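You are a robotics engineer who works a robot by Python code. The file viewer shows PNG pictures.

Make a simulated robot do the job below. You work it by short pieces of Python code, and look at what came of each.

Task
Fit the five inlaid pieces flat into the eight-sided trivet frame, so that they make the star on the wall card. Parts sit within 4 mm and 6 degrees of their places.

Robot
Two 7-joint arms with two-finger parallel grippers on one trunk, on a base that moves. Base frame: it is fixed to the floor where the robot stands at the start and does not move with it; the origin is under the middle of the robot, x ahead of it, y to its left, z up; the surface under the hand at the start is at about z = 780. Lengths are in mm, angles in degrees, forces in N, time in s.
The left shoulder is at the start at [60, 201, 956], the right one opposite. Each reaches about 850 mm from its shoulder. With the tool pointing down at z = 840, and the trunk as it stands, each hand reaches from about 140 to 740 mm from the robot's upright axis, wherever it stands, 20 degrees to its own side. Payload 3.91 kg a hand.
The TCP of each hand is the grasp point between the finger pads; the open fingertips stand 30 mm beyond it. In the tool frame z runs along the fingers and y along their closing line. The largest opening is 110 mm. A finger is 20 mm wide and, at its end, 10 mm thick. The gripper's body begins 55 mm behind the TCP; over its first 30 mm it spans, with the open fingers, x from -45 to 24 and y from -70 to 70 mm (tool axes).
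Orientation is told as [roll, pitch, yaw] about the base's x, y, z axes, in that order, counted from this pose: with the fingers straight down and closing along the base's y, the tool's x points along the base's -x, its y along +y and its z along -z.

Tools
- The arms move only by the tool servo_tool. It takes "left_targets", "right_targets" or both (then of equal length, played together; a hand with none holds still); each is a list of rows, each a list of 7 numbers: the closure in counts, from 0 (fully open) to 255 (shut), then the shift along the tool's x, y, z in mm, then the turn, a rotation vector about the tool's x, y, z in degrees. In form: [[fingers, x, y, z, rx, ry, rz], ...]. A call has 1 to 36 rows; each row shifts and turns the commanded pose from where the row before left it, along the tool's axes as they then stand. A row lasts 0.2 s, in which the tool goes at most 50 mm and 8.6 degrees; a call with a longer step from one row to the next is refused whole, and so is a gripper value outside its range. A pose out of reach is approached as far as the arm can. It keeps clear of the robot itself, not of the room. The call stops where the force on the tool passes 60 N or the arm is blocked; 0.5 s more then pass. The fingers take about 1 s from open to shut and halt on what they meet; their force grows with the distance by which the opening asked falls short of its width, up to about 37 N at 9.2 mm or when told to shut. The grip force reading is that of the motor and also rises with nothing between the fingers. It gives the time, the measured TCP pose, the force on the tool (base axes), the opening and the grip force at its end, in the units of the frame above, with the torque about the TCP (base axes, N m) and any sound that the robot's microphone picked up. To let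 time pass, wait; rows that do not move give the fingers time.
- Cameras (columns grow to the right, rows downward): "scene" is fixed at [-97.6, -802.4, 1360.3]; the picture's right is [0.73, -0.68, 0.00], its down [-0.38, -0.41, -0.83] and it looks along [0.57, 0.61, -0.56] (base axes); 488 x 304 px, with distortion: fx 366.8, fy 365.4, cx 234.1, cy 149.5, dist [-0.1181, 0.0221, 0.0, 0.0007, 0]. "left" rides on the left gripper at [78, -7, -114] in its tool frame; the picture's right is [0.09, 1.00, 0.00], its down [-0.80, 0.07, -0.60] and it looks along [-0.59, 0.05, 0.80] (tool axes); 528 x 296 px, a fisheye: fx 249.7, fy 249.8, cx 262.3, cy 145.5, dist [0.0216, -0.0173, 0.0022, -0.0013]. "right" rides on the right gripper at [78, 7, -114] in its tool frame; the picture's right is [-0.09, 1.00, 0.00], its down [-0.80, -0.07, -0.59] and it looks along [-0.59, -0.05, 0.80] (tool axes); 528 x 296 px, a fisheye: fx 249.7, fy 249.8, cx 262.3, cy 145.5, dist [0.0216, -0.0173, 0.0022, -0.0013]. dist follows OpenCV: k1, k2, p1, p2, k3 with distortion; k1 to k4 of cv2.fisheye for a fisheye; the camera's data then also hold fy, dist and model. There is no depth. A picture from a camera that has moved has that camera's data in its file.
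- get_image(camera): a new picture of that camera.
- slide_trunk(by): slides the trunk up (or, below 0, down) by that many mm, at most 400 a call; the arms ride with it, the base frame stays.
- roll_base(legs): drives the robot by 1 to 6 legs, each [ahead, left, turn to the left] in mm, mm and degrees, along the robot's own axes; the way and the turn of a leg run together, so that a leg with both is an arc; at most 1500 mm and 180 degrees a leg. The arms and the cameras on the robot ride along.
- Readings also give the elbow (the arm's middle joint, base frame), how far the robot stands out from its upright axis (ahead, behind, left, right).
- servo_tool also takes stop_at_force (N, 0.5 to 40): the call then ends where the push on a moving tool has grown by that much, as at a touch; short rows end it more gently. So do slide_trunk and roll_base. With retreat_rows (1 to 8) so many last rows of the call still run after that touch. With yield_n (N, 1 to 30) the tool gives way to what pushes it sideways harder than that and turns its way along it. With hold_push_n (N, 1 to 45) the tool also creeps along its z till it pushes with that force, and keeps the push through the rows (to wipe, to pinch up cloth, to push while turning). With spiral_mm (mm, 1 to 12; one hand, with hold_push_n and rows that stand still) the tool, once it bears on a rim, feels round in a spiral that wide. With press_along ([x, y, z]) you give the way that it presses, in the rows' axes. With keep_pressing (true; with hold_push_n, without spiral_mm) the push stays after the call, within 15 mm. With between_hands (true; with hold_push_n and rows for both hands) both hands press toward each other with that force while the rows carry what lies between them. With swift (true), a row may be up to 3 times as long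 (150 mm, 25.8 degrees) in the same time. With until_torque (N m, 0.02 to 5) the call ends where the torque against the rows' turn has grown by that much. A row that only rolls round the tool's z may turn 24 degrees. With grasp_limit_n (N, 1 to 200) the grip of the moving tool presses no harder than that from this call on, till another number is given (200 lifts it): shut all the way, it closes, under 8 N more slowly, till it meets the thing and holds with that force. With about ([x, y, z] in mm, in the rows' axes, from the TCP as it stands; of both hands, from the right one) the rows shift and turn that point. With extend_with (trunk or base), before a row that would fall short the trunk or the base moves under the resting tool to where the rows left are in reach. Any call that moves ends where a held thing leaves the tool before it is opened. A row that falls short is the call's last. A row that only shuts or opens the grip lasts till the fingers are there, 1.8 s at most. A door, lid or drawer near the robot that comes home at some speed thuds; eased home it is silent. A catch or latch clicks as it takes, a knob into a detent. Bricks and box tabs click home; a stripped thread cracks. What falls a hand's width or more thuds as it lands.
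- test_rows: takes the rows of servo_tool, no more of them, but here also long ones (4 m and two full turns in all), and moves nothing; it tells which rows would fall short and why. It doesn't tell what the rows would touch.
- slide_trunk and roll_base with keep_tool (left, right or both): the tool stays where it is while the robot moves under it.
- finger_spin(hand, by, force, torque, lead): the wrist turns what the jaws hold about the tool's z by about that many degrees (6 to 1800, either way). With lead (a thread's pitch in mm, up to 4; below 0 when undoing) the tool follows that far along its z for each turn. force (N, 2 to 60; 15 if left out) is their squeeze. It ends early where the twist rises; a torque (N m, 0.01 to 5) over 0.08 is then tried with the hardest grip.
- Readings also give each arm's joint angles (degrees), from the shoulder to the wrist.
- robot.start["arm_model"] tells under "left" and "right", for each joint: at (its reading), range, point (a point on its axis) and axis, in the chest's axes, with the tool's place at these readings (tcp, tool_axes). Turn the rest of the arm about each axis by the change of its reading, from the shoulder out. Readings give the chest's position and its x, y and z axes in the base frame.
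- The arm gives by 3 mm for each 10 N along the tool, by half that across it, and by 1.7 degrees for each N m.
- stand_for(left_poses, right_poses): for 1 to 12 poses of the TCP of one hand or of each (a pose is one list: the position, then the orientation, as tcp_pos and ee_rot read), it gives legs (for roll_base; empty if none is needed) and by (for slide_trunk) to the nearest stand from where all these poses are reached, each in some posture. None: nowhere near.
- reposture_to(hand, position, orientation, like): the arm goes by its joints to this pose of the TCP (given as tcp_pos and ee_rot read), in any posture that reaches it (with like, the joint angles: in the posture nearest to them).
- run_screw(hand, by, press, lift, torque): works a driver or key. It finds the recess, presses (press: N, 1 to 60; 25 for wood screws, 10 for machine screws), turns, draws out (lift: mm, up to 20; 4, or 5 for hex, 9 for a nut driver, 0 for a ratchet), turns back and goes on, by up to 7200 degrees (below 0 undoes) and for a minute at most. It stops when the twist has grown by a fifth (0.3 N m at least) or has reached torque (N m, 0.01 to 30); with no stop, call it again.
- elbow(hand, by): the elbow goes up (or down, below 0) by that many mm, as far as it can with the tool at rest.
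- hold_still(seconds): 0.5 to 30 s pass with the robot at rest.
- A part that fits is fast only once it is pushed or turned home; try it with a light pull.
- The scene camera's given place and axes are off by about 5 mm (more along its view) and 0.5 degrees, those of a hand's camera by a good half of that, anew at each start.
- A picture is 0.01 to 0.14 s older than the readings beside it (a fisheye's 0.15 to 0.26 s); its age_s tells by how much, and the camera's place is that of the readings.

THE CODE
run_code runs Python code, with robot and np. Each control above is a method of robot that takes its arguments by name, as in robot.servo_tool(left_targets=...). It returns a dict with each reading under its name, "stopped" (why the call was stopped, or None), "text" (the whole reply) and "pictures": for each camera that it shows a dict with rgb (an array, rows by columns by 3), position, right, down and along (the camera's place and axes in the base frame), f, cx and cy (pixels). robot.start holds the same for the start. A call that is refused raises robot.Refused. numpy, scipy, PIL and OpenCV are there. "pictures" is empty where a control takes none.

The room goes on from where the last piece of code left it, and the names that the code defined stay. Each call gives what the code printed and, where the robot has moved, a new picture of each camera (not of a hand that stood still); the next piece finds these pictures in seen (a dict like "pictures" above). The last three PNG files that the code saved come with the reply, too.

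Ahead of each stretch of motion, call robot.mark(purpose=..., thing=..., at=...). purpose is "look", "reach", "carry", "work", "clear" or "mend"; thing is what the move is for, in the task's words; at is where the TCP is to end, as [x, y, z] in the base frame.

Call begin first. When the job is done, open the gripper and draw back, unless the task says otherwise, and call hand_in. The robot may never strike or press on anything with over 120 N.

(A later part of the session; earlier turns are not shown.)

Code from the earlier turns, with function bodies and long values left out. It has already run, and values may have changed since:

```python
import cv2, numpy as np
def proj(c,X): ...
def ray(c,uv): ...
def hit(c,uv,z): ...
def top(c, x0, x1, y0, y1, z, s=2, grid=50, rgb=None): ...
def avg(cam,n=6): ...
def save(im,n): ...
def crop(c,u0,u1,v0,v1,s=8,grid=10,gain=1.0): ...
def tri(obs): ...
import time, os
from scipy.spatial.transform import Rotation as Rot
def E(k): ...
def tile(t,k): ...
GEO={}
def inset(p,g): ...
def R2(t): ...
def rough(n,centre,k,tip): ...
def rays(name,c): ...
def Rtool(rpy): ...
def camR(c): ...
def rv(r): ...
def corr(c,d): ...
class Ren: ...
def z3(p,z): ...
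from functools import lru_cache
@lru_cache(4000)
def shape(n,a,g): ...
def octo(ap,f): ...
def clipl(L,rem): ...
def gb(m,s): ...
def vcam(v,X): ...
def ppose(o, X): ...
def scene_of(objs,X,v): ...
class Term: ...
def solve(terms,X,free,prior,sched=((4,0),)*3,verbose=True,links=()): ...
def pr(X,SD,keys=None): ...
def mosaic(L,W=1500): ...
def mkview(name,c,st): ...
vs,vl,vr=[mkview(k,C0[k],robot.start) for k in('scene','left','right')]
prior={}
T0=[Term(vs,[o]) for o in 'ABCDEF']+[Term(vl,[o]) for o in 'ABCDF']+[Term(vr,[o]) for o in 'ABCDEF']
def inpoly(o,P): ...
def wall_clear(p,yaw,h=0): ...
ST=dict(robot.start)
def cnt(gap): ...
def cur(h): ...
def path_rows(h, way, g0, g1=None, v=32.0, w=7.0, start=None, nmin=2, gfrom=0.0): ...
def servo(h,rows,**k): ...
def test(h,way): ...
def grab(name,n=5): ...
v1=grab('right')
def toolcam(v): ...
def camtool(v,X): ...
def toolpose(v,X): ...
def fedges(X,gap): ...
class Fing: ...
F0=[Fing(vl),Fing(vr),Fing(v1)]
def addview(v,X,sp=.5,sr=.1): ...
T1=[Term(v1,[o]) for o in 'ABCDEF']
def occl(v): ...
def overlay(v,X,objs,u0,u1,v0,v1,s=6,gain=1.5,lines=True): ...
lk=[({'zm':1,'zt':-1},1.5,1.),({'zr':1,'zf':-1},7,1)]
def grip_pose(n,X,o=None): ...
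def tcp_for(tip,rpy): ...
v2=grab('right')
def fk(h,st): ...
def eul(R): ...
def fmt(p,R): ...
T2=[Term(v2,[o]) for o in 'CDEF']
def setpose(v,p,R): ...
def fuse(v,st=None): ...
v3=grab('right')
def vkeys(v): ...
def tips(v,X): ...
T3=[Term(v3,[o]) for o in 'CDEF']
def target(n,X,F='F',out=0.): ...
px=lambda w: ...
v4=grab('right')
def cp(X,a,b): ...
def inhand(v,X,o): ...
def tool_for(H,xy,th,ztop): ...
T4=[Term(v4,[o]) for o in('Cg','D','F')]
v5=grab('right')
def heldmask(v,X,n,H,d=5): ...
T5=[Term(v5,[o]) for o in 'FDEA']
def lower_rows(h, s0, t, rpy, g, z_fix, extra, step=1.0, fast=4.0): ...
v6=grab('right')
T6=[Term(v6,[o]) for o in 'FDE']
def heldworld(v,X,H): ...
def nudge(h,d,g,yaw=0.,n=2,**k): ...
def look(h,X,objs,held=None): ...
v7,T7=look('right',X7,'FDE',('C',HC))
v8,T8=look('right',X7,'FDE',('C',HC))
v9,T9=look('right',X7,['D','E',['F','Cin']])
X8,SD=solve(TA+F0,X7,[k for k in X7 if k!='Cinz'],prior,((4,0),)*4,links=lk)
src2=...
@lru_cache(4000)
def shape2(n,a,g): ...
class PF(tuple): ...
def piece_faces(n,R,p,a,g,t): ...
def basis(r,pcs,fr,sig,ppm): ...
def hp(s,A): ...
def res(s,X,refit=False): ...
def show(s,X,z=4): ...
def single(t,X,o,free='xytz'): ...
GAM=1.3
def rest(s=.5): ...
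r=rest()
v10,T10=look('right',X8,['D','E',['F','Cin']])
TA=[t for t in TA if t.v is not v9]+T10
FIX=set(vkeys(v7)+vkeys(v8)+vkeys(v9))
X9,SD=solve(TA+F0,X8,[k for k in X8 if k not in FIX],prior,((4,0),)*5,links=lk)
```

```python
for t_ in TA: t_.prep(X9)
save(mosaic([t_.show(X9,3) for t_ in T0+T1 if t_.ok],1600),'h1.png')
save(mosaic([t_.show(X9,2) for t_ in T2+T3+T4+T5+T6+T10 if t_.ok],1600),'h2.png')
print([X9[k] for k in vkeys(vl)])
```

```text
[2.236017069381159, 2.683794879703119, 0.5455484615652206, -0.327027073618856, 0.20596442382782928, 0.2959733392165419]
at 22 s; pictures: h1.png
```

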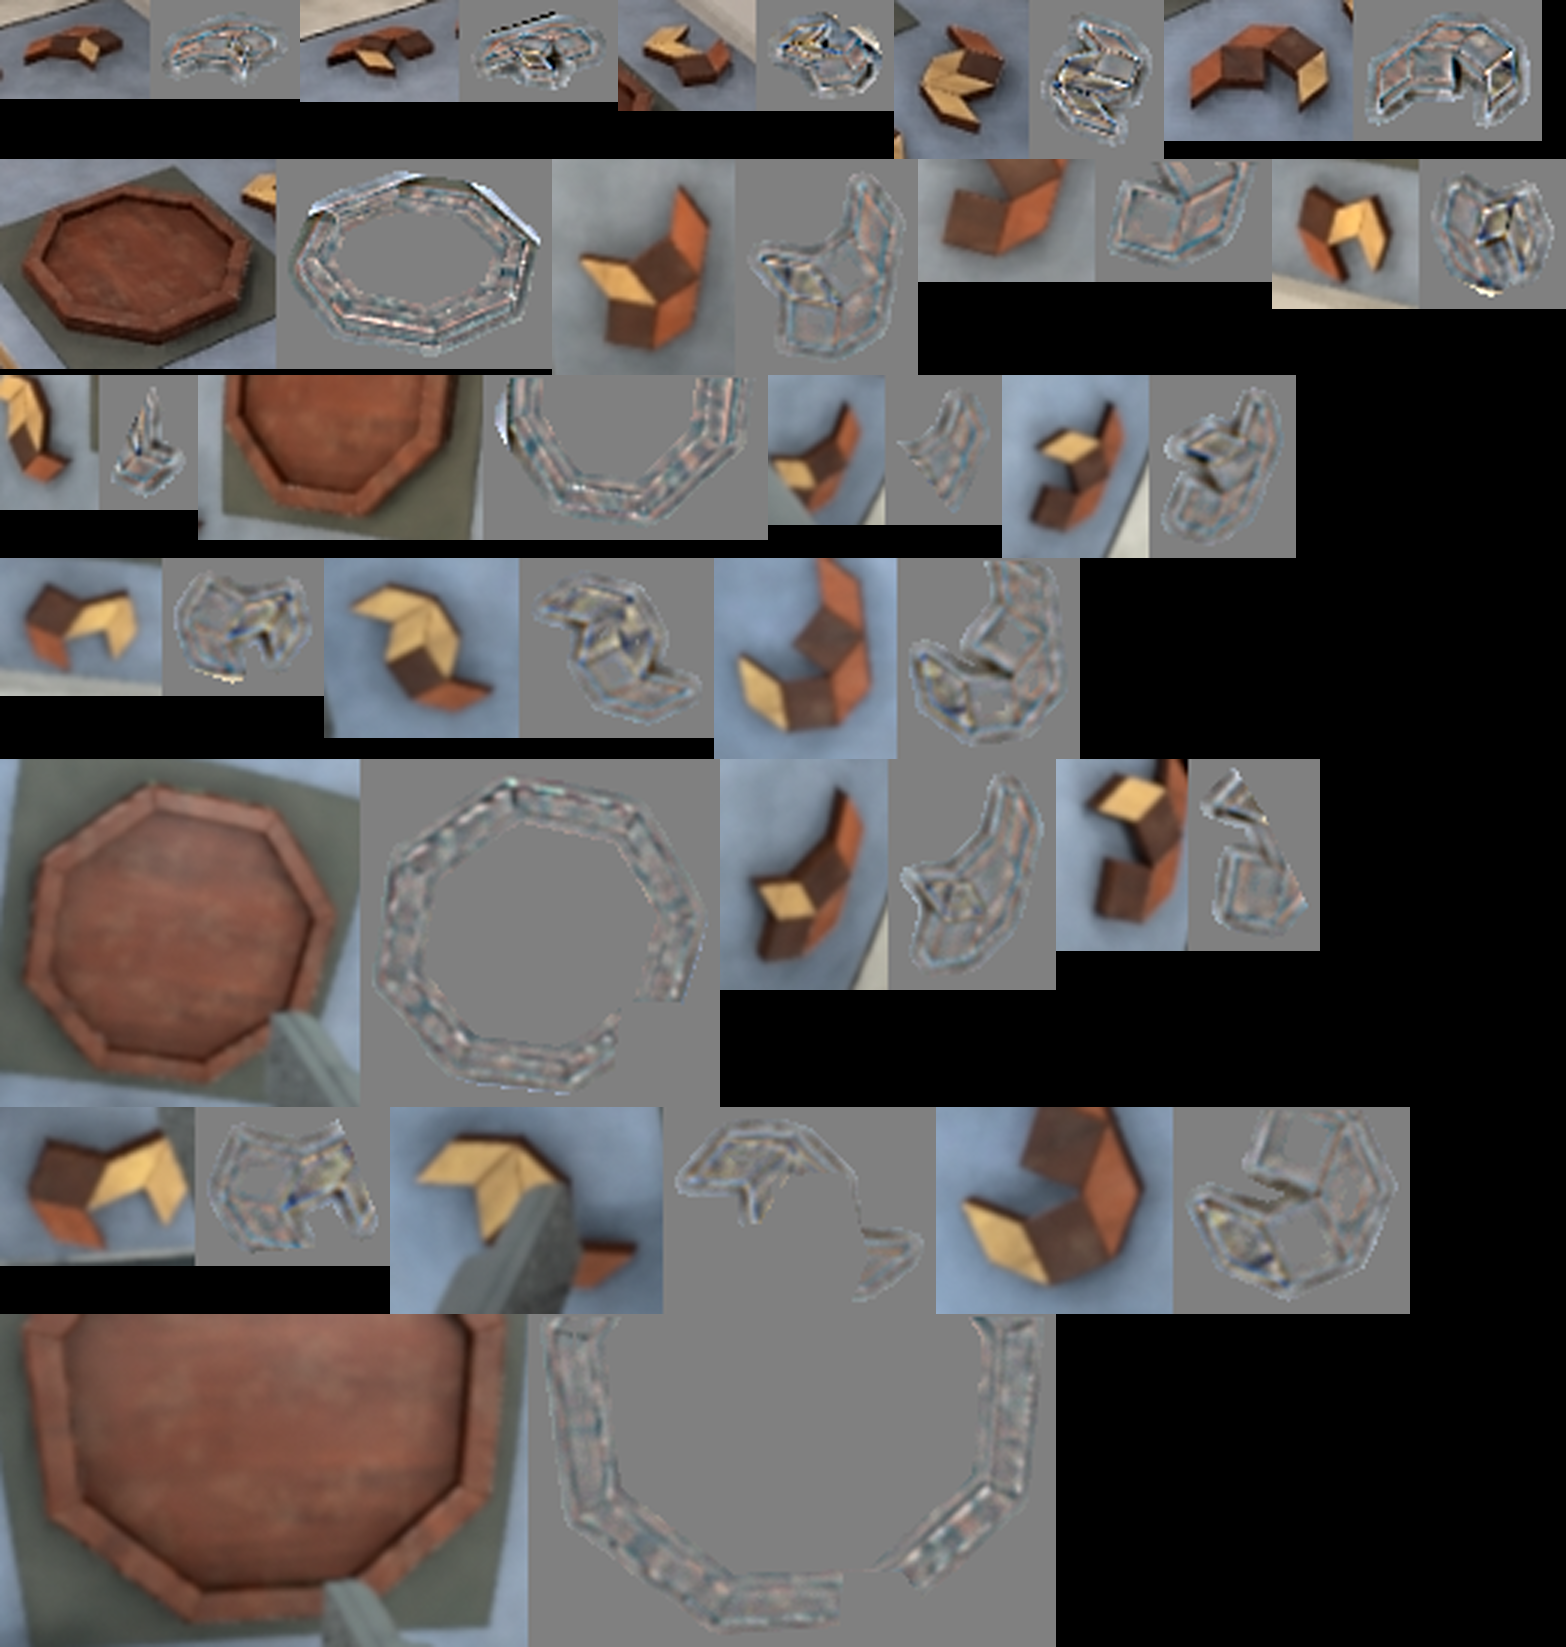

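```python
YCC=np.array([[.299,.587,.114],[-.169*.8,-.331*.8,.5*.8],[.5*.8,-.419*.8,-.081*.8]]).T*1.5
def res(s,X,refit=False):
    B=hp(s,s.Bm(X))*s.W[:,None]
    if refit:
        s.I=hp(s,(128*(np.maximum(s.im,0)/128)**GAM).astype(np.float32))@YCC
        G=np.linalg.inv(B.T@B+3e-3*np.eye(B.shape[1])); s.co=G@(B.T@(s.I*s.W[:,None])); s.B=B; s.G=G
    return (s.I*s.W[:,None]-B@s.co).ravel()
Term.res=res
def lin(s,X,free):
    r=s.res(X,True); K=[k for k in s.keys(X) if k in free]; J=[]; cache={}
    for k in K:
        kk=s.v['name']+k[-1] if k.startswith(f"v{s.v['id']}_") else k
        if kk not in cache:
            h=0.01 if (k[-1] in '345' and k[0] in 'vlrs') else 0.04
            d=((s.res(dict(X,**{k:X[k]+h}))-s.res(dict(X,**{k:X[k]-h})))/(2*h)).reshape(-1,3); cache[kk]=(d-s.B@(s.G@(s.B.T@d))).ravel()
        J.append(cache[kk])
    k=s.w/(s.sc*5.); J=np.array(J).T*k; return K,J.T@J,J.T@r*k,(r@r)*k*k
Term.lin=lin
X9.pop('Cinz'); X9['Cinx']=410.;X9['Ciny']=-341.5
lk=[({'zm':1,'zt':-1},2.5,1.),({'zr':1,'zf':-1},6.3,.1)]
t0=time.time()
X10,SD=solve(TA+F0,X9,[k for k in X9 if k not in FIX],prior,((4,0),)*4,links=lk)
pr(X10,SD,list(X10)[:51]+['Cinx','Ciny','Cint']); print(time.time()-t0)
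for v in(vl,vr,v1,v2,v3,v4,v5,v6,v10): print(fmt(*toolpose(v,X10)),(fmt(*toolpose(v,X10))-fmt(*toolcam(v))).round(2))
print(tips(v10,X10)[:,2]-X10['zt']-X10['t'],tips(v3,X10)[:,2]-X10['zt']-X10['t'],target('C',X10),heldworld(v6,X10,inhand(v4,X10,'Cg')))
```

```text
sc 136.6 step 7.02 scene0
sc 136.2 step 0.64 scene0
sc 136.2 step 0.27 scene1
sc 136.1 step 0.14 scene1
a=29.94(0.04)  g=0.43(0.02)  t=10.20(0.06)  zt=779.28(0.77)  zm=783.45(0.87)  zf=791.02(0.77)  zr=797.18(0.76)  ai=73.57(0.11)  ao=85.23(0.13)  Fx=377.69(0.53)  Fy=-319.61(0.45)  Ft=-12.15(0.10)  sigscene=0.34(0.04)  sigleft=0.68(0.03)  sigright=0.93(0.01)  Ax=536.23(0.74)  Ay=-88.21(0.56)  At=-142.62(0.15)  Bx=407.74(0.74)  By=-45.46(0.60)  Bt=-56.70(0.24)  Ex=311.94(0.57)  Ey=-490.05(0.55)  Et=-225.87(0.12)  Cx=527.60(0.57)  Cy=-351.90(0.47)  Ct=-122.03(0.11)  Dx=429.69(0.59)  Dy=-506.40(0.52)  Dt=-382.74(0.11)  scene0=3.57(1.57)  scene1=-1.76(1.25)  scene2=-11.73(1.37)  scene3=-0.22(0.06)  scene4=-0.37(0.10)  scene5=0.30(0.08)  left0=1.02(0.50)  left1=1.87(0.53)  left2=8.04(0.56)  left3=-0.08(0.19)  left4=0.16(0.17)  left5=0.01(0.11)  right0=0.17(0.29)  right1=2.98(0.30)  right2=0.69(0.67)  right3=-0.05(0.09)  right4=0.00(0.10)  right5=-0.12(0.08)  fw=9.60(0.10)  fg=0.16(0.16)  v1_0=0.28(0.67)  Cinx=409.38(0.54)  Ciny=-343.46(0.47)  Cint=-101.93(0.17)
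113.04383111000061
[ 445.7    -7.15 1074.95    0.14   -0.1     0.07] [ 1.23  0.59  0.63  0.1  -0.13  0.03]
[ 314.15 -407.67 1086.85    0.14   -0.09   -0.02] [ 0.16 -0.32  0.74  0.12 -0.08 -0.03]
[ 383.97 -379.27  950.88   -0.12   -1.87  -12.21] [ 1.38 -0.59 -0.35  0.09  0.08  0.02]
[ 511.38 -340.39  859.27    0.26   -7.84  -31.17] [-3.56  0.36  1.6  -0.11 -0.07  0.5 ]
[ 520.48 -343.65  810.39   -0.06   -8.6   -32.6 ] [-0.25  0.91 -0.65 -0.25  0.03  0.04]
[ 516.27 -342.85  811.35    0.14   -8.37  -32.07] [-0.68 -0.14 -0.55 -0.03  0.3   0.01]
[ 395.69 -338.29  839.52   -0.15   -8.31  -12.09] [-0.67 -0.27 -0.01 -0.07 -0.01 -0.06]
[ 396.4  -340.8   822.84    0.41   -8.51  -12.27] [-0.28 -0.87 -0.2   0.06 -0.05 -0.19]
[ 431.57 -502.99  837.52   -0.07    0.23  -23.04] [-0.38  0.26 -0.35 -0.01  0.02  0.17]
[18.13128061 18.05169386 18.0462874  17.96670065] [-10.1972422   -7.20492041 -10.2918191   -7.29949731] (array([ 410.33378896, -344.41003216]), -102.15345469025162) [ 410.44 -346.15  801.      0.14    0.27 -102.06]
at 22 s; pictures: none, as the robot has not moved
```

```python
XC=X10; X=X10
from scipy.optimize import linprog
CON=[]
def _edges(n):
    o=GEO[n]['out']; return list(zip(o,np.roll(o,-1,0)))
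for n in 'ABCDE':
    for a,b in _edges(n):
        d=b-a; N=np.array([d[1],-d[0]]); oth=[m for m in 'ABCDE' if m!=n and any(np.allclose(a,q,atol=1e-3) and np.allclose(b,p,atol=1e-3) for p,q in _edges(m))]
        if not oth or oth[0]>n:
            for P in(a+d*.03,b-d*.03): CON.append((n,oth[0] if oth else None,P*30,N))
def offs(n,X,pose,F='F'):
    c,th=target(n,X,F); return np.r_[R2(th).T@(np.array(pose[:2])-c),(pose[2]-th+180)%360-180]
def topose(n,X,d,F='F'):
    c,th=target(n,X,F); return c+R2(th)@d[:2],th+d[2]
def crow(n,P,N): r=P-GEO[n]['com']*30; return np.r_[N,np.radians(1)*(-r[1]*N[0]+r[0]*N[1])]
GP,GRIM=1.0,1.7
def gaps(D):
    out={}
    for n,m,P,N in CON:
        if n in D and (m is None or m in D):
            g=(GP if m else GRIM)-crow(n,P,N)@D[n]+(crow(m,P,N)@D[m] if m else 0); k=n+(m or 'rim'); out[k]=round(min(out.get(k,9),g),2)
    return out
from scipy.optimize import minimize
def layout(fixed,beta=5.):
    fr=[n for n in 'ABCDE' if n not in fixed]; A=[];b=[]
    for n,m,P,N in CON:
        row=np.zeros(3*len(fr)); g=GP if m else GRIM
        for q,s in((n,-1),(m,1)):
            if q in fixed: g+=s*crow(q,P,N)@fixed[q]
            elif q: row[3*fr.index(q):3*fr.index(q)+3]=s*crow(q,P,N)
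        if row.any(): A.append(row);b.append(g)
    A=np.array(A);b=np.array(b)
    from scipy.special import logsumexp
    o=minimize(lambda x:logsumexp(-beta*(A@x+b))/beta+.002*x@x,np.zeros(3*len(fr))); return dict(fixed,**{n:o.x[3*i:3*i+3].round(2) for i,n in enumerate(fr)})
D=layout({}); print(D,gaps(D))
dC=offs('C',X,[X['Cinx'],X['Ciny'],X['Cint']]); D=layout({'C':dC}); print(D,gaps(D))
s0=toolpose(v10,X); p,yaw=grip_pose('D',X); rpy=np.array([0,0,yaw]); t=tcp_for([*p,X['zt']+X['t']-5.2],rpy); print(t,rpy)
robot.mark(purpose='reach',thing='inlaid piece (three light tiles)',at=t.tolist())
rows=path_rows('right',[(np.r_[t[:2],t[2]+11],rpy),(t,rpy)],cnt(57),start=s0,v=8)
r=servo('right',rows+[[cnt(57),0,0,0,0,0,0],[255,0,0,0,0,0,0]],grasp_limit_n=16)
cp(X,'D','Dg'); v11=grab('right'); fuse(v11,ST); addview(v11,X,.9,.2); T11=[Term(v11,['Dg']),Term(v11,['F','Cin'])]
X,SD=solve(T11,X,vkeys(v11)+['Dgx','Dgy','Dgt'],prior,((7,2),)*3+((5,1),)*2+((4,0),)*3,verbose=False); pr(X,SD)
HD=inhand(v11,X,'Dg'); print(HD[0],Rot.from_matrix(HD[1]).as_euler('xyz',degrees=True),tips(v11,X)[:,2]-X['zt']-X['t'])
save(overlay(v11,X,['Dg','F','Cin'],160,480,0,180,5,1.5,False),'g.png')
```

```text
{'A': array([-0.24, -0.22, -0.03]), 'B': array([-0.25,  0.34,  0.07]), 'C': array([0. , 0.3, 0.2]), 'D': array([ 0.31,  0.07, -0.14]), 'E': array([ 0.25, -0.33,  0.  ])} {'AB': np.float64(1.33), 'Arim': np.float64(1.35), 'AE': np.float64(1.29), 'BC': np.float64(0.91), 'Brim': np.float64(1.26), 'CD': np.float64(1.19), 'Crim': np.float64(1.36), 'DE': np.float64(0.99), 'Drim': np.float64(1.32), 'Erim': np.float64(1.29)}
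{'C': array([-0.72342639, -1.13454617,  0.22680863]), 'A': array([-0.32, -0.87,  0.31]), 'B': array([-0.9 , -0.81,  0.13]), 'D': array([ 0.13, -0.87, -0.06]), 'E': array([ 0.04, -0.78, -0.17])} {'AB': np.float64(0.75), 'Arim': np.float64(0.76), 'AE': np.float64(0.97), 'BC': np.float64(0.76), 'Brim': np.float64(0.82), 'CD': np.float64(0.74), 'Crim': np.float64(2.79), 'DE': np.float64(0.93), 'Drim': np.float64(1.54), 'Erim': np.float64(0.9)}
[ 429.68687639 -506.39622857  814.27544395] [  0.           0.         -22.74323148]
7 rows {'stopped': None, 'clock': 24.6, 'right_tcp_pos': [428.5, -507.2, 814.7], 'right_ee_rot': [0.0, 0.3, -22.8], 'right_force': [0.4, -0.8, 0.2], 'right_wrist_torque': [-0.02, -0.02, 0.03], 'right_finger_gap': 40.5, 'right_grip_force': 13.6, 'right_joint angles': [31.9, 29.9, -5.4, 84.2, -16.5, 55.1, -5.4], 'chest position': [2.0, -1.2, 956.1]}
  > right joints allow a turn about the tool's z of: [230.0, -190.0]
cam in tool [  76.99    5.74 -113.1 ] spread [0. 0. 0.] [-36.53  -0.09  94.93]
v13_0=0.27(0.39)  v13_1=0.03(0.33)  v13_2=0.54(0.21)  v13_3=0.36(0.11)  v13_4=-0.05(0.07)  v13_5=-0.19(0.09)  Dgx=428.93(0.29)  Dgy=-507.47(0.23)  Dgt=-382.39(0.10)
[-0.76821029  0.02315427 24.78225449] [-179.81679458    0.58891622  179.77256492] [-5.02505972 -5.23037012 -5.1885942  -5.3939046 ]
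at 25 s; pictures: scene, right, g.png
```

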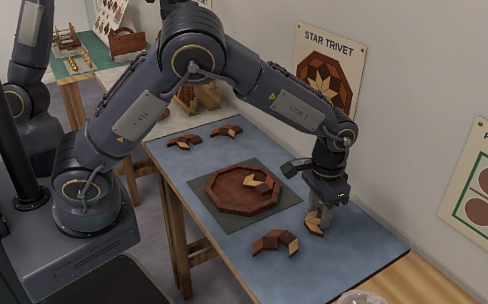

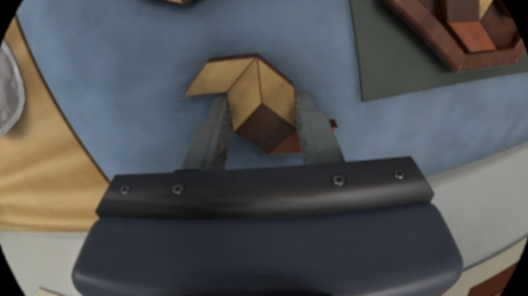

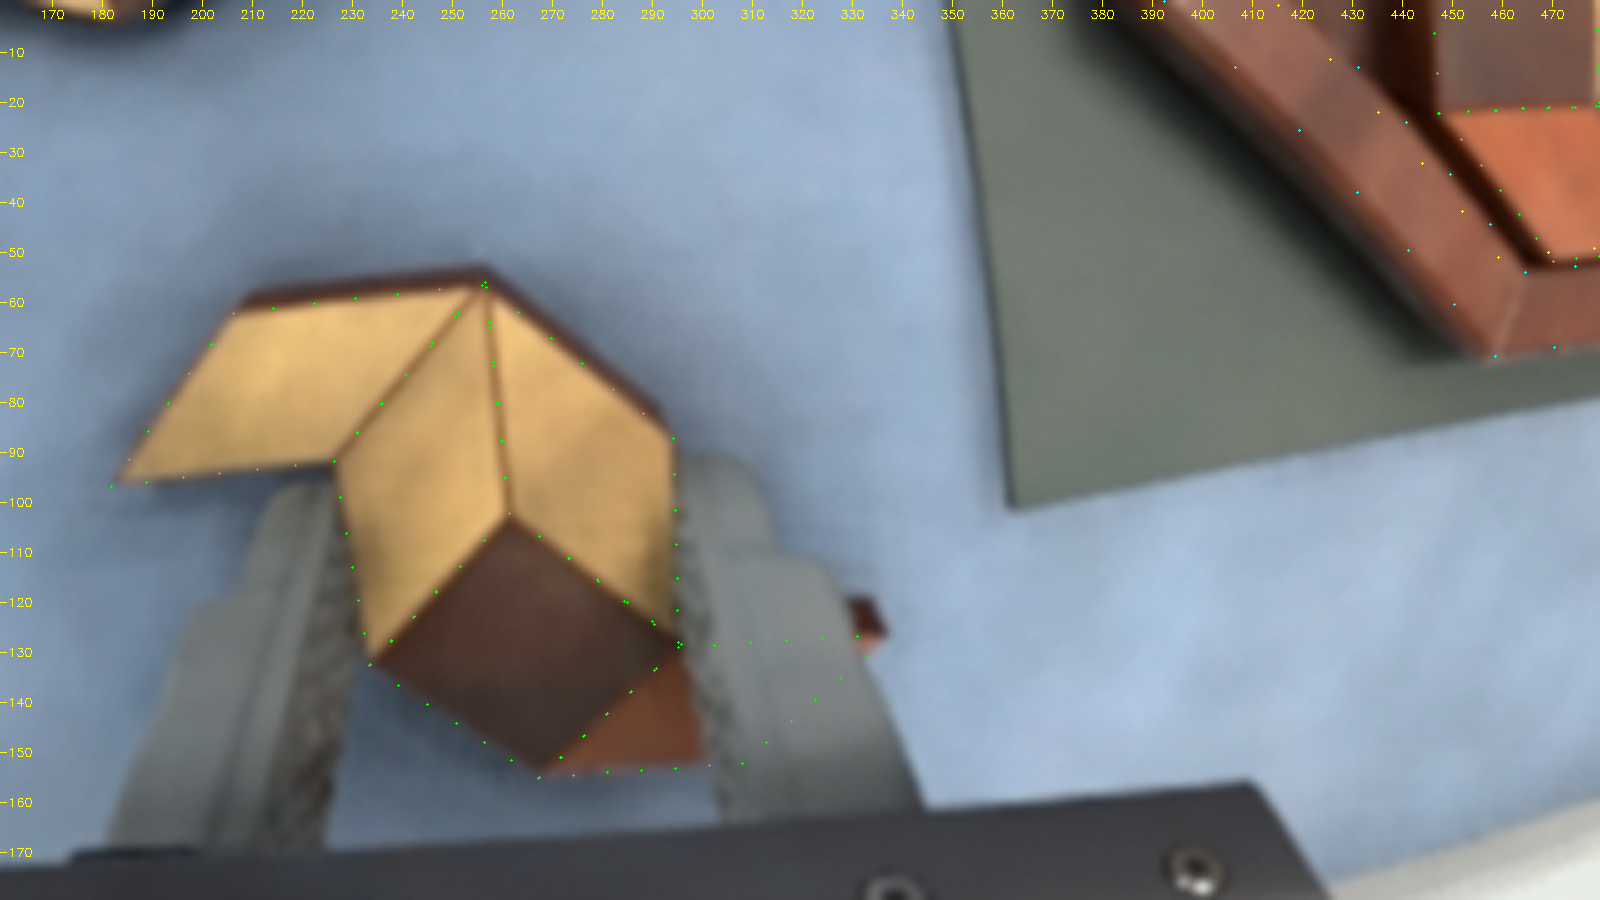

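```python
def still(g,n=3): return [[g,0,0,0,0,0,0]]*n
def carry(h,n,X,v,H,d,name,above=7.,lift=40.,F='F'):
    xy,th=topose(n,X,d,F); t,rpy=tool_for(H,xy,th,X['zf']+2*X['t']+above); s0=toolpose(v,X); e0=eul(s0[1]); print(t,rpy)
    robot.mark(purpose='carry',thing=name,at=t.tolist()); dx=t-s0[0]; dx[2]=0; zt=t[2]+22
    way=[(s0[0]+[0,0,18],e0),(np.r_[(s0[0]+dx*.2)[:2],zt],e0+(rpy-e0)*.2),(np.r_[(s0[0]+dx*.9)[:2],zt+2],e0+(rpy-e0)*.92),(t+[0,0,10],rpy),(t,rpy)]
    return servo(h,path_rows(h,way,255,v=20,w=7.5,start=s0)+still(255,2))
r=carry('right','D',X,v11,HD,D['D'],'inlaid piece (three light tiles)')
v12,T12=look('right',X,[['F','Cin'],'E','A','B'],('D',HD)); print('piece',heldworld(v12,X,HD),topose('D',X,D['D']))
def showheld(v,X,n,H,objs,box=(130,430,0,175),s=5,gain=1.7):
    w=heldworld(v,X,H); Y=dict(X,**{n+'h'+q:w[i] for i,q in enumerate(['x','y','z','rx','ry','t'])}); return overlay(v,Y,objs+[n+'h'],*box,s,gain,False)
save(showheld(v12,X,'D',HD,['F','Cin']),'g.png')
```

```text
[ 369.36655153 -354.39915432  843.21141296] [  -0.1855514     0.5881813  -102.44278374]
18 rows {'stopped': None, 'clock': 28.3, 'right_tcp_pos': [371.4, -353.5, 843.1], 'right_ee_rot': [0.2, 1.0, -102.6], 'right_force': [0.2, 0.6, -0.6], 'right_wrist_torque': [0.0, -0.02, 0.04], 'right_finger_gap': 40.5, 'right_grip_force': 13.0, 'right_joint angles': [5.0, 13.9, -17.4, 113.8, -18.7, 46.6, 93.0], 'chest position': [1.7, -0.8, 956.1]}
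  > right joints allow a turn about the tool's z of: [150.0, -280.0]
cam in tool [  78.04    6.04 -112.53] spread [0. 0. 0.] [-36.49   0.12  95.02]
tool [ 370.62 -352.72  842.87    0.34    0.96 -102.52] read [ 370.6  -353.08  843.14    0.31    0.96 -102.6 ] sc [np.float64(2.7)]
piece [ 370.71 -353.1   818.08    0.52    0.37 -102.3 ] (array([ 369.20009144, -354.88855082]), np.float64(-102.21345469025162))
at 28 s; pictures: scene, right, g.png
```

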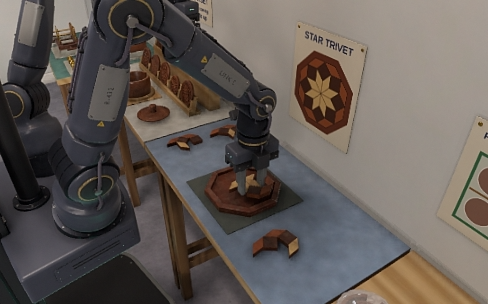

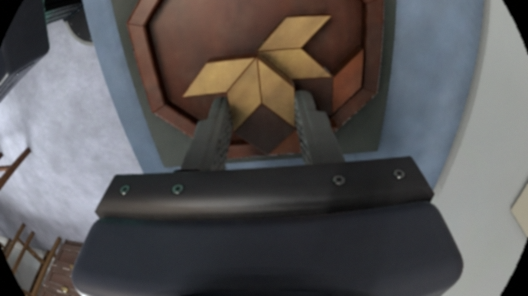

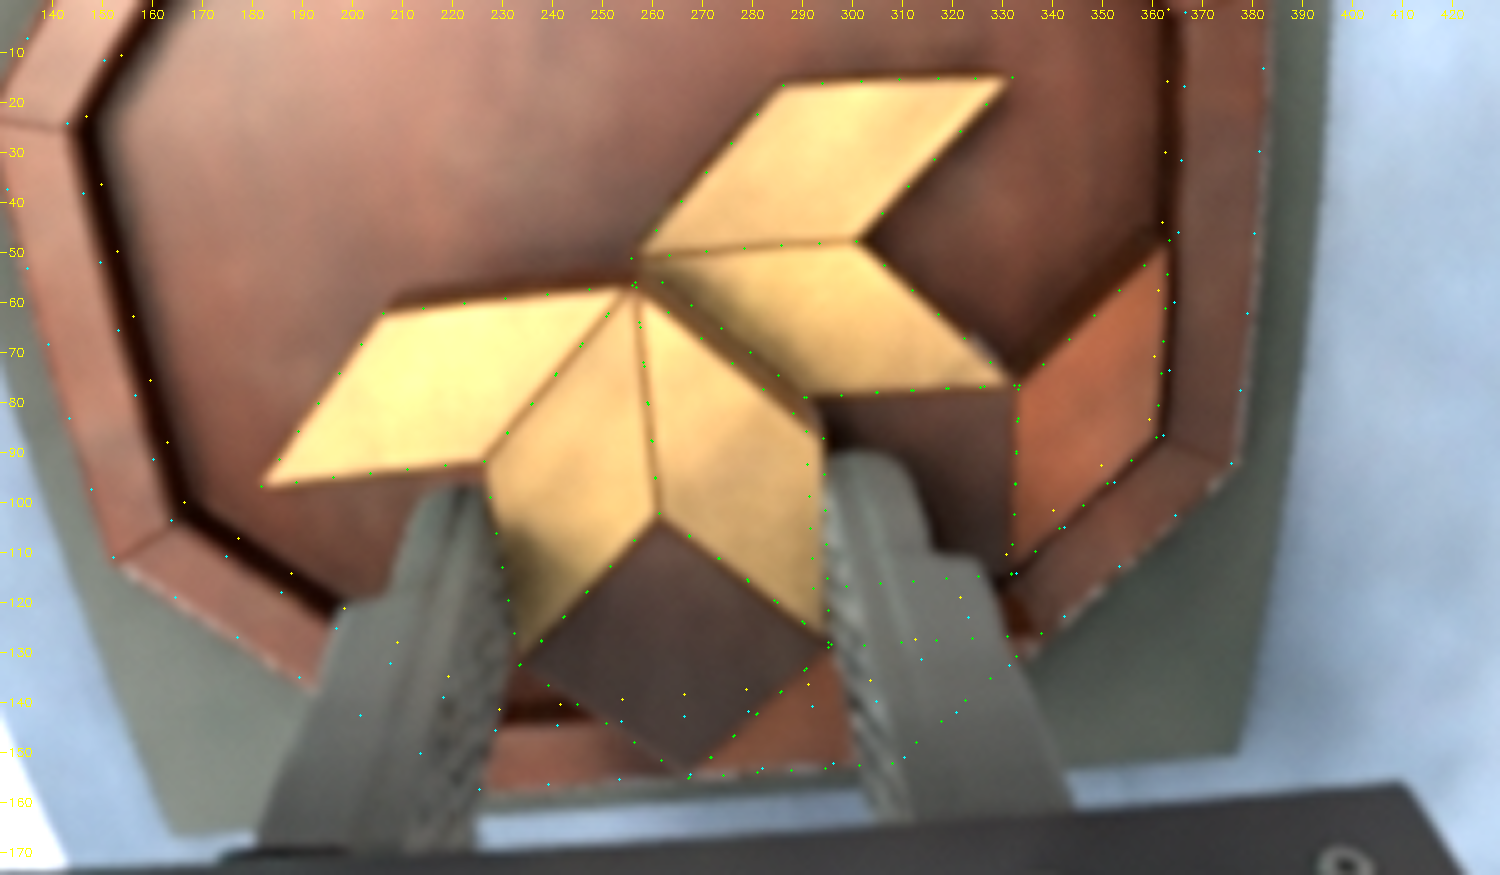

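```python
def refit(X,terms,extra,n=4,own=None):
    vv={t.v['id']:t.v for t in terms}
    Y,SD=solve(terms,X,[k for v in vv.values() for k in vkeys(v)]+extra,prior,((4,0),)*n,verbose=False,links=lk); pr(Y,SD,extra); return Y
Y=refit(X,[T12[0]],['Cinx','Ciny','Cint']); print(offs('C',Y,[Y['Cin'+q] for q in 'xyt']),heldworld(v12,Y,HD),offs('D',Y,heldworld(v12,Y,HD)[[0,1,5]]))
Y=refit(X,[T12[0],T10[0],T10[2]],['Cinx','Ciny','Cint']); print(offs('C',Y,[Y['Cin'+q] for q in 'xyt']),heldworld(v12,Y,HD),offs('D',Y,heldworld(v12,Y,HD)[[0,1,5]]))
Y2=dict(Y,Cinz=Y['zf']+Y['t']); Y2=refit(Y2,[T12[0],T10[0],T10[2]],['Cinx','Ciny','Cint','Cinz']); print(offs('C',Y2,[Y2['Cin'+q] for q in 'xyt']),heldworld(v12,Y2,HD),offs('D',Y2,heldworld(v12,Y2,HD)[[0,1,5]]))
T12[0].prep(Y); save(T12[0].show(Y,3),'h1.png')
```

```text
Cinx=409.52(0.11)  Ciny=-343.38(0.14)  Cint=-101.91(0.11)
[-0.83766001 -1.01371323  0.23860341] [ 370.89 -353.04  818.12    0.47    0.29 -102.26] [-2.03289735  0.39285635 -0.10654531]
Cinx=409.43(0.07)  Ciny=-343.44(0.07)  Cint=-101.96(0.07)
[-0.76265227 -1.08752081  0.19036208] [ 370.79 -353.08  818.07    0.51    0.3  -102.3 ] [-1.97274079  0.30351885 -0.14654531]
Cinx=409.50(0.09)  Ciny=-343.36(0.09)  Cint=-101.92(0.08)  Cinz=800.99(0.15)
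[-0.85221    -1.03935892  0.23761211] [ 370.87 -353.    818.      0.45    0.26 -102.25] [-2.06779023  0.36488338 -0.09654531]
at 28 s; pictures: h1.png
```

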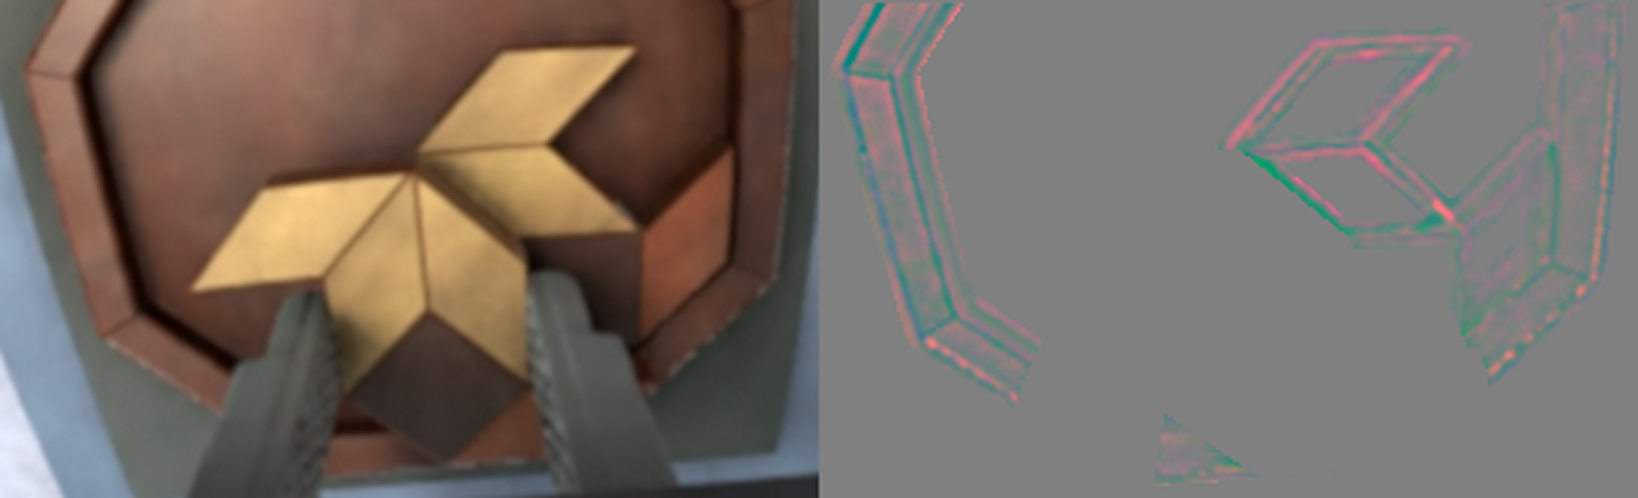

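```python
X=Y; XC=X
def packed(fixed,last,gmin=.25,beta=6.):
    fr=[n for n in 'ABCDE' if n not in fixed]; A=[];b=[];w=[]
    for n,m,P,N in CON:
        row=np.zeros(3*len(fr)); g=GP if m else GRIM
        for q,s in((n,-1),(m,1)):
            if q in fixed: g+=s*crow(q,P,N)@fixed[q]
            elif q: row[3*fr.index(q):3*fr.index(q)+3]=s*crow(q,P,N)
        if row.any(): A.append(row);b.append(g);w.append(last in(n,m))
    A=np.array(A);b=np.array(b);w=np.array(w)
    from scipy.special import logsumexp
    o=minimize(lambda x:logsumexp(-beta*(A@x+b)[w])/beta+.02*x@x+.2*(x[2::3]@x[2::3]),np.zeros(3*len(fr)),constraints=[dict(type='ineq',fun=lambda x:(A@x+b)[~w]-gmin)] if (~w).any() else [],method='SLSQP')
    return dict(fixed,**{n:o.x[3*i:3*i+3].round(2) for i,n in enumerate(fr)})
def pd(D): print({k:np.round(v,2).tolist() for k,v in D.items()},{k:float(v) for k,v in gaps(D).items()})
dC=offs('C',X,[X['Cin'+q] for q in 'xyt'])
for last in 'AB': pd(packed({},last)); pd(packed({'C':dC},last))
dD=np.array([0.35,-1.1,0.]); pd({'C':dC,'D':dD})
def goto_held(h,n,X,v,H,d,ztop,F='F',g=255,v_=4,**k):
    xy,th=topose(n,X,d,F); t,rpy=tool_for(H,xy,th,ztop); s0=toolpose(v,X); print('delta',(t-s0[0]).round(2),(rpy-eul(s0[1])).round(2))
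    return servo(h,path_rows(h,[(t,rpy)],g,start=s0,v=v_,nmin=2)+still(g,3),**k)
robot.mark(purpose='carry',thing='inlaid piece (three light tiles)',at=[369,-355,838])
r=goto_held('right','D',X,v12,HD,dD,X['zf']+2*X['t']+1.5)
v13,T13=look('right',X,[['F','Cin']],('D',HD)); w=heldworld(v13,X,HD); print(w); pd({'C':dC,'D':offs('D',X,w[[0,1,5]])})
```

```text
{'A': [0.2, 0.21, 0.04], 'B': [0.21, 1.45, -0.09], 'C': [0.29, 0.29, -0.03], 'D': [0.68, 0.0, 0.03], 'E': [1.46, 0.24, 0.03]} {'AB': 1.85, 'Arim': 1.88, 'AE': 1.87, 'BC': 0.25, 'Brim': 0.25, 'CD': 1.27, 'Crim': 1.28, 'DE': 0.24, 'Drim': 1.02, 'Erim': 0.25}
{'C': [-0.76, -1.09, 0.19], 'A': [-0.27, -0.48, 0.32], 'B': [-1.02, 0.08, 0.19], 'D': [0.0, -0.32, 0.01], 'E': [0.65, -0.12, 0.0]} {'AB': 1.01, 'Arim': 1.07, 'AE': 1.49, 'BC': 0.25, 'Brim': 0.71, 'CD': 0.25, 'Crim': 2.75, 'DE': 0.35, 'Drim': 1.7, 'Erim': 1.05}
{'A': [-0.02, -0.58, 0.0], 'B': [0.01, 0.16, -0.06], 'C': [0.5, -0.24, 0.07], 'D': [0.0, 0.0, -0.0], 'E': [0.0, 0.0, -0.0]} {'AB': 1.52, 'Arim': 1.12, 'AE': 0.6, 'BC': 0.92, 'Brim': 1.54, 'CD': 0.43, 'Crim': 1.5, 'DE': 1.0, 'Drim': 1.7, 'Erim': 1.7}
{'C': [-0.76, -1.09, 0.19], 'A': [-0.57, -1.46, 0.04], 'B': [-0.83, -1.08, 0.1], 'D': [0.0, -0.32, 0.01], 'E': [0.0, 0.0, -0.0]} {'AB': 1.11, 'Arim': 0.25, 'AE': 0.38, 'BC': 0.93, 'Brim': 0.89, 'CD': 0.25, 'Crim': 2.75, 'DE': 0.68, 'Drim': 1.7, 'Erim': 1.7}
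{'C': [-0.76, -1.09, 0.19], 'D': [0.35, -1.1, 0.0]} {'CD': 1.03, 'Crim': 2.75, 'Drim': 1.35}
delta [-1.62 -1.9  -5.15] [-0.51 -0.3   0.14]
7 rows {'stopped': None, 'clock': 29.8, 'right_tcp_pos': [369.6, -356.6, 837.4], 'right_ee_rot': [0.0, 0.6, -102.7], 'right_force': [-0.4, 0.6, -1.2], 'right_wrist_torque': [-0.01, 0.01, 0.0], 'right_finger_gap': 40.5, 'right_grip_force': 13.0, 'right_joint angles': [5.4, 14.7, -17.7, 113.7, -19.0, 46.1, 92.8], 'chest position': [1.8, -0.8, 956.1]}
  > right joints allow a turn about the tool's z of: [150.0, -280.0]
cam in tool [  79.7     7.22 -113.17] spread [0. 0. 0.] [-36.45  -0.03  94.82]
tool [ 369.91 -356.05  838.06   -0.08    0.43 -102.49] read [ 369.7  -355.82  837.88    0.01    0.57 -102.6 ] sc [np.float64(2.6)]
[ 369.78 -356.61  813.27    0.11   -0.16 -102.27]
{'C': [-0.76, -1.09, 0.19], 'D': [1.69, 0.06, -0.12]} {'CD': -0.16, 'Crim': 2.75, 'Drim': -0.05}
at 30 s; pictures: scene, right
```

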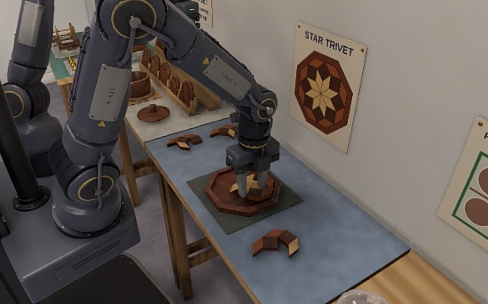

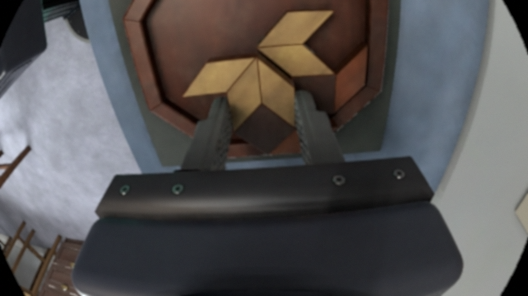

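```python
LOG=[]
def shift_held(h,n,X,v,H,d,dz=0.,yaw=False,F='F',g=255,nrows=2,**k):
    xy,th=topose(n,X,d,F); w=heldworld(v,X,H); dd=np.r_[xy-w[:2],dz]; dy=((th-w[5]+180)%360-180) if yaw else 0.
    R=toolpose(v,X)[1]; print('shift',dd.round(2),round(dy,2)); q0=np.array(ST[h+'_joint angles'])
    r=servo(h,[[g,*(R.T@dd/nrows),*(R.T@[0,0,dy/nrows])]]*nrows+still(g,3),**k); print('dq',(np.array(ST[h+'_joint angles'])-q0).round(1)); return w,dd
w0,dd=shift_held('right','D',X,v13,HD,np.array([0.,-1.3,0]))
v14,T14=look('right',X,[['F','Cin']],('D',HD)); w=heldworld(v14,X,HD); print(w,'moved',(w-w0).round(2)); pd({'C':dC,'D':offs('D',X,w[[0,1,5]])})
```

```text
shift [-0.97  1.94  0.  ] 0.0
5 rows {'stopped': None, 'clock': 30.9, 'right_tcp_pos': [368.7, -353.8, 837.6], 'right_ee_rot': [0.0, 0.6, -102.7], 'right_force': [0.4, -0.2, -1.4], 'right_wrist_torque': [0.0, 0.05, -0.02], 'right_finger_gap': 40.5, 'right_grip_force': 13.0, 'right_joint angles': [5.2, 14.6, -17.7, 114.1, -19.1, 46.0, 93.2], 'chest position': [1.8, -0.8, 956.1]}
  > right joints allow a turn about the tool's z of: [150.0, -280.0]
dq [-0.2 -0.1  0.   0.4 -0.1 -0.1  0.4]
cam in tool [  75.87    7.05 -113.31] spread [0. 0. 0.] [-36.56  -0.02  94.87]
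tool [ 369.16 -353.83  838.03   -0.03    0.54 -102.45] read [ 368.23 -354.59  837.91   -0.03    0.54 -102.64] sc [np.float64(2.4)]
[ 369.05 -354.35  813.24    0.16   -0.05 -102.22] moved [-0.73  2.26 -0.03  0.05  0.11  0.05]
{'C': [-0.76, -1.09, 0.19], 'D': [-0.36, -1.13, -0.07]} {'CD': 1.04, 'Crim': 2.75, 'Drim': 2.03}
at 31 s; pictures: scene
```

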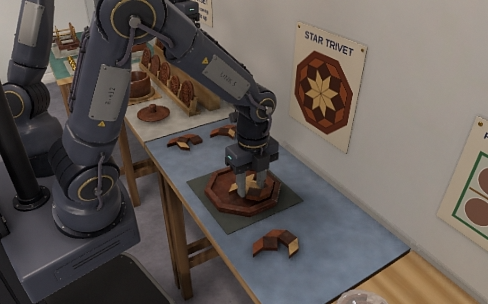

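```python
robot.mark(purpose='carry',thing='inlaid piece (three light tiles)',at=[369,-354,832])
R=toolpose(v14,X)[1]; w0=w
r=servo('right',[[255,*(R.T@[0,0,-1.]),0,0,0]]*6+still(255,3),stop_at_force=3)
v15,T15=look('right',X,[['F','Cin']],('D',HD)); w=heldworld(v15,X,HD); print(w,'moved',(w-w0).round(2),'tips',tips(v15,X)[:,2]-X['zf']-X['t']); pd({'C':dC,'D':offs('D',X,w[[0,1,5]])})
save(showheld(v15,X,'D',HD,['F','Cin'],(110,410,0,175)),'g.png')
```

```text
9 rows {'stopped': "stopped in row 7 (right hand): the force on the tool changed by as much as was asked; the commanded pose now lies on the row's line, as far along as the tool got", 'clock': 32.8, 'right_tcp_pos': [368.2, -356.2, 831.7], 'right_ee_rot': [0.0, 0.6, -102.7], 'right_force': [-1.1, -0.5, -0.2], 'right_wrist_torque': [0.01, 0.02, -0.01], 'right_finger_gap': 40.5, 'right_grip_force': 12.8, 'right_joint angles': [5.5, 15.2, -17.8, 114.4, -19.1, 44.9, 93.0], 'chest position': [1.7, -0.8, 956.1]}
  > right joints allow a turn about the tool's z of: [150.0, -280.0]
  > stopped in row 7 (right hand): the force on the tool changed by as much as was asked; the commanded pose now lies on the row's line, as far along as the tool got
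cam in tool [  77.9     7.83 -114.09] spread [0. 0. 0.] [-36.55   0.01  94.93]
tool [ 368.57 -354.4   832.89   -0.07    0.61 -102.47] read [ 368.26 -355.7   832.6     0.02    0.54 -102.63] sc [np.float64(2.6)]
[ 368.46 -354.9   808.1     0.12    0.02 -102.25] moved [-0.59 -0.55 -5.14 -0.04  0.07 -0.03] tips [1.8047784  1.59352216 1.74419525 1.53293902]
{'C': [-0.76, -1.09, 0.19], 'D': [0.3, -1.59, -0.1]} {'CD': 1.5, 'Crim': 2.75, 'Drim': 1.35}
at 33 s; pictures: scene, right, g.png
```

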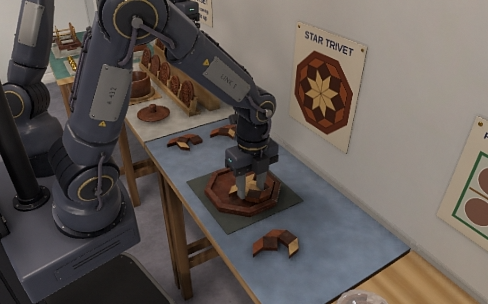

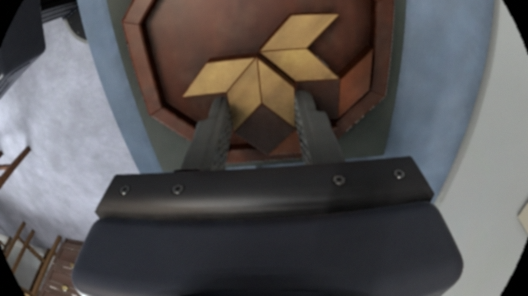

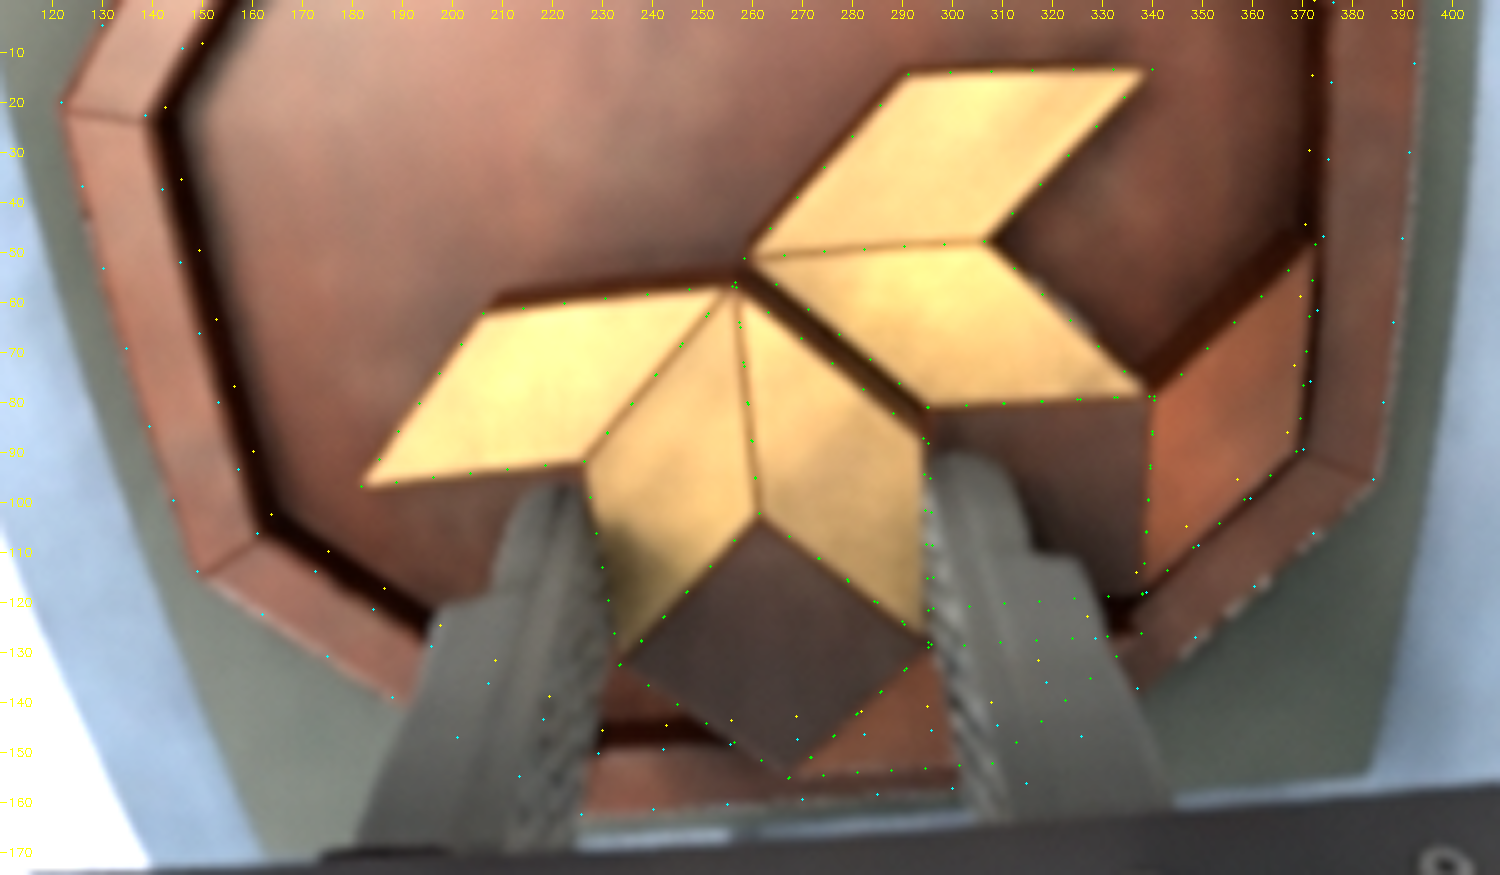

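```python
save(np.hstack([showheld(v15,X,'D',HD,['F','Cin'],(215,310,125,172),8,2.2),showheld(v12,X,'D',HD,['F','Cin'],(215,310,125,172),8,2.2)]),'g.png')
T15[0].prep(X); save(T15[0].show(X,3),'h1.png')
save(crop(grab('scene')['c'],200,290,160,220,14,gain=1.8),'s.png')
```

```text
at 33 s; pictures: g.png, h1.png, s.png
```

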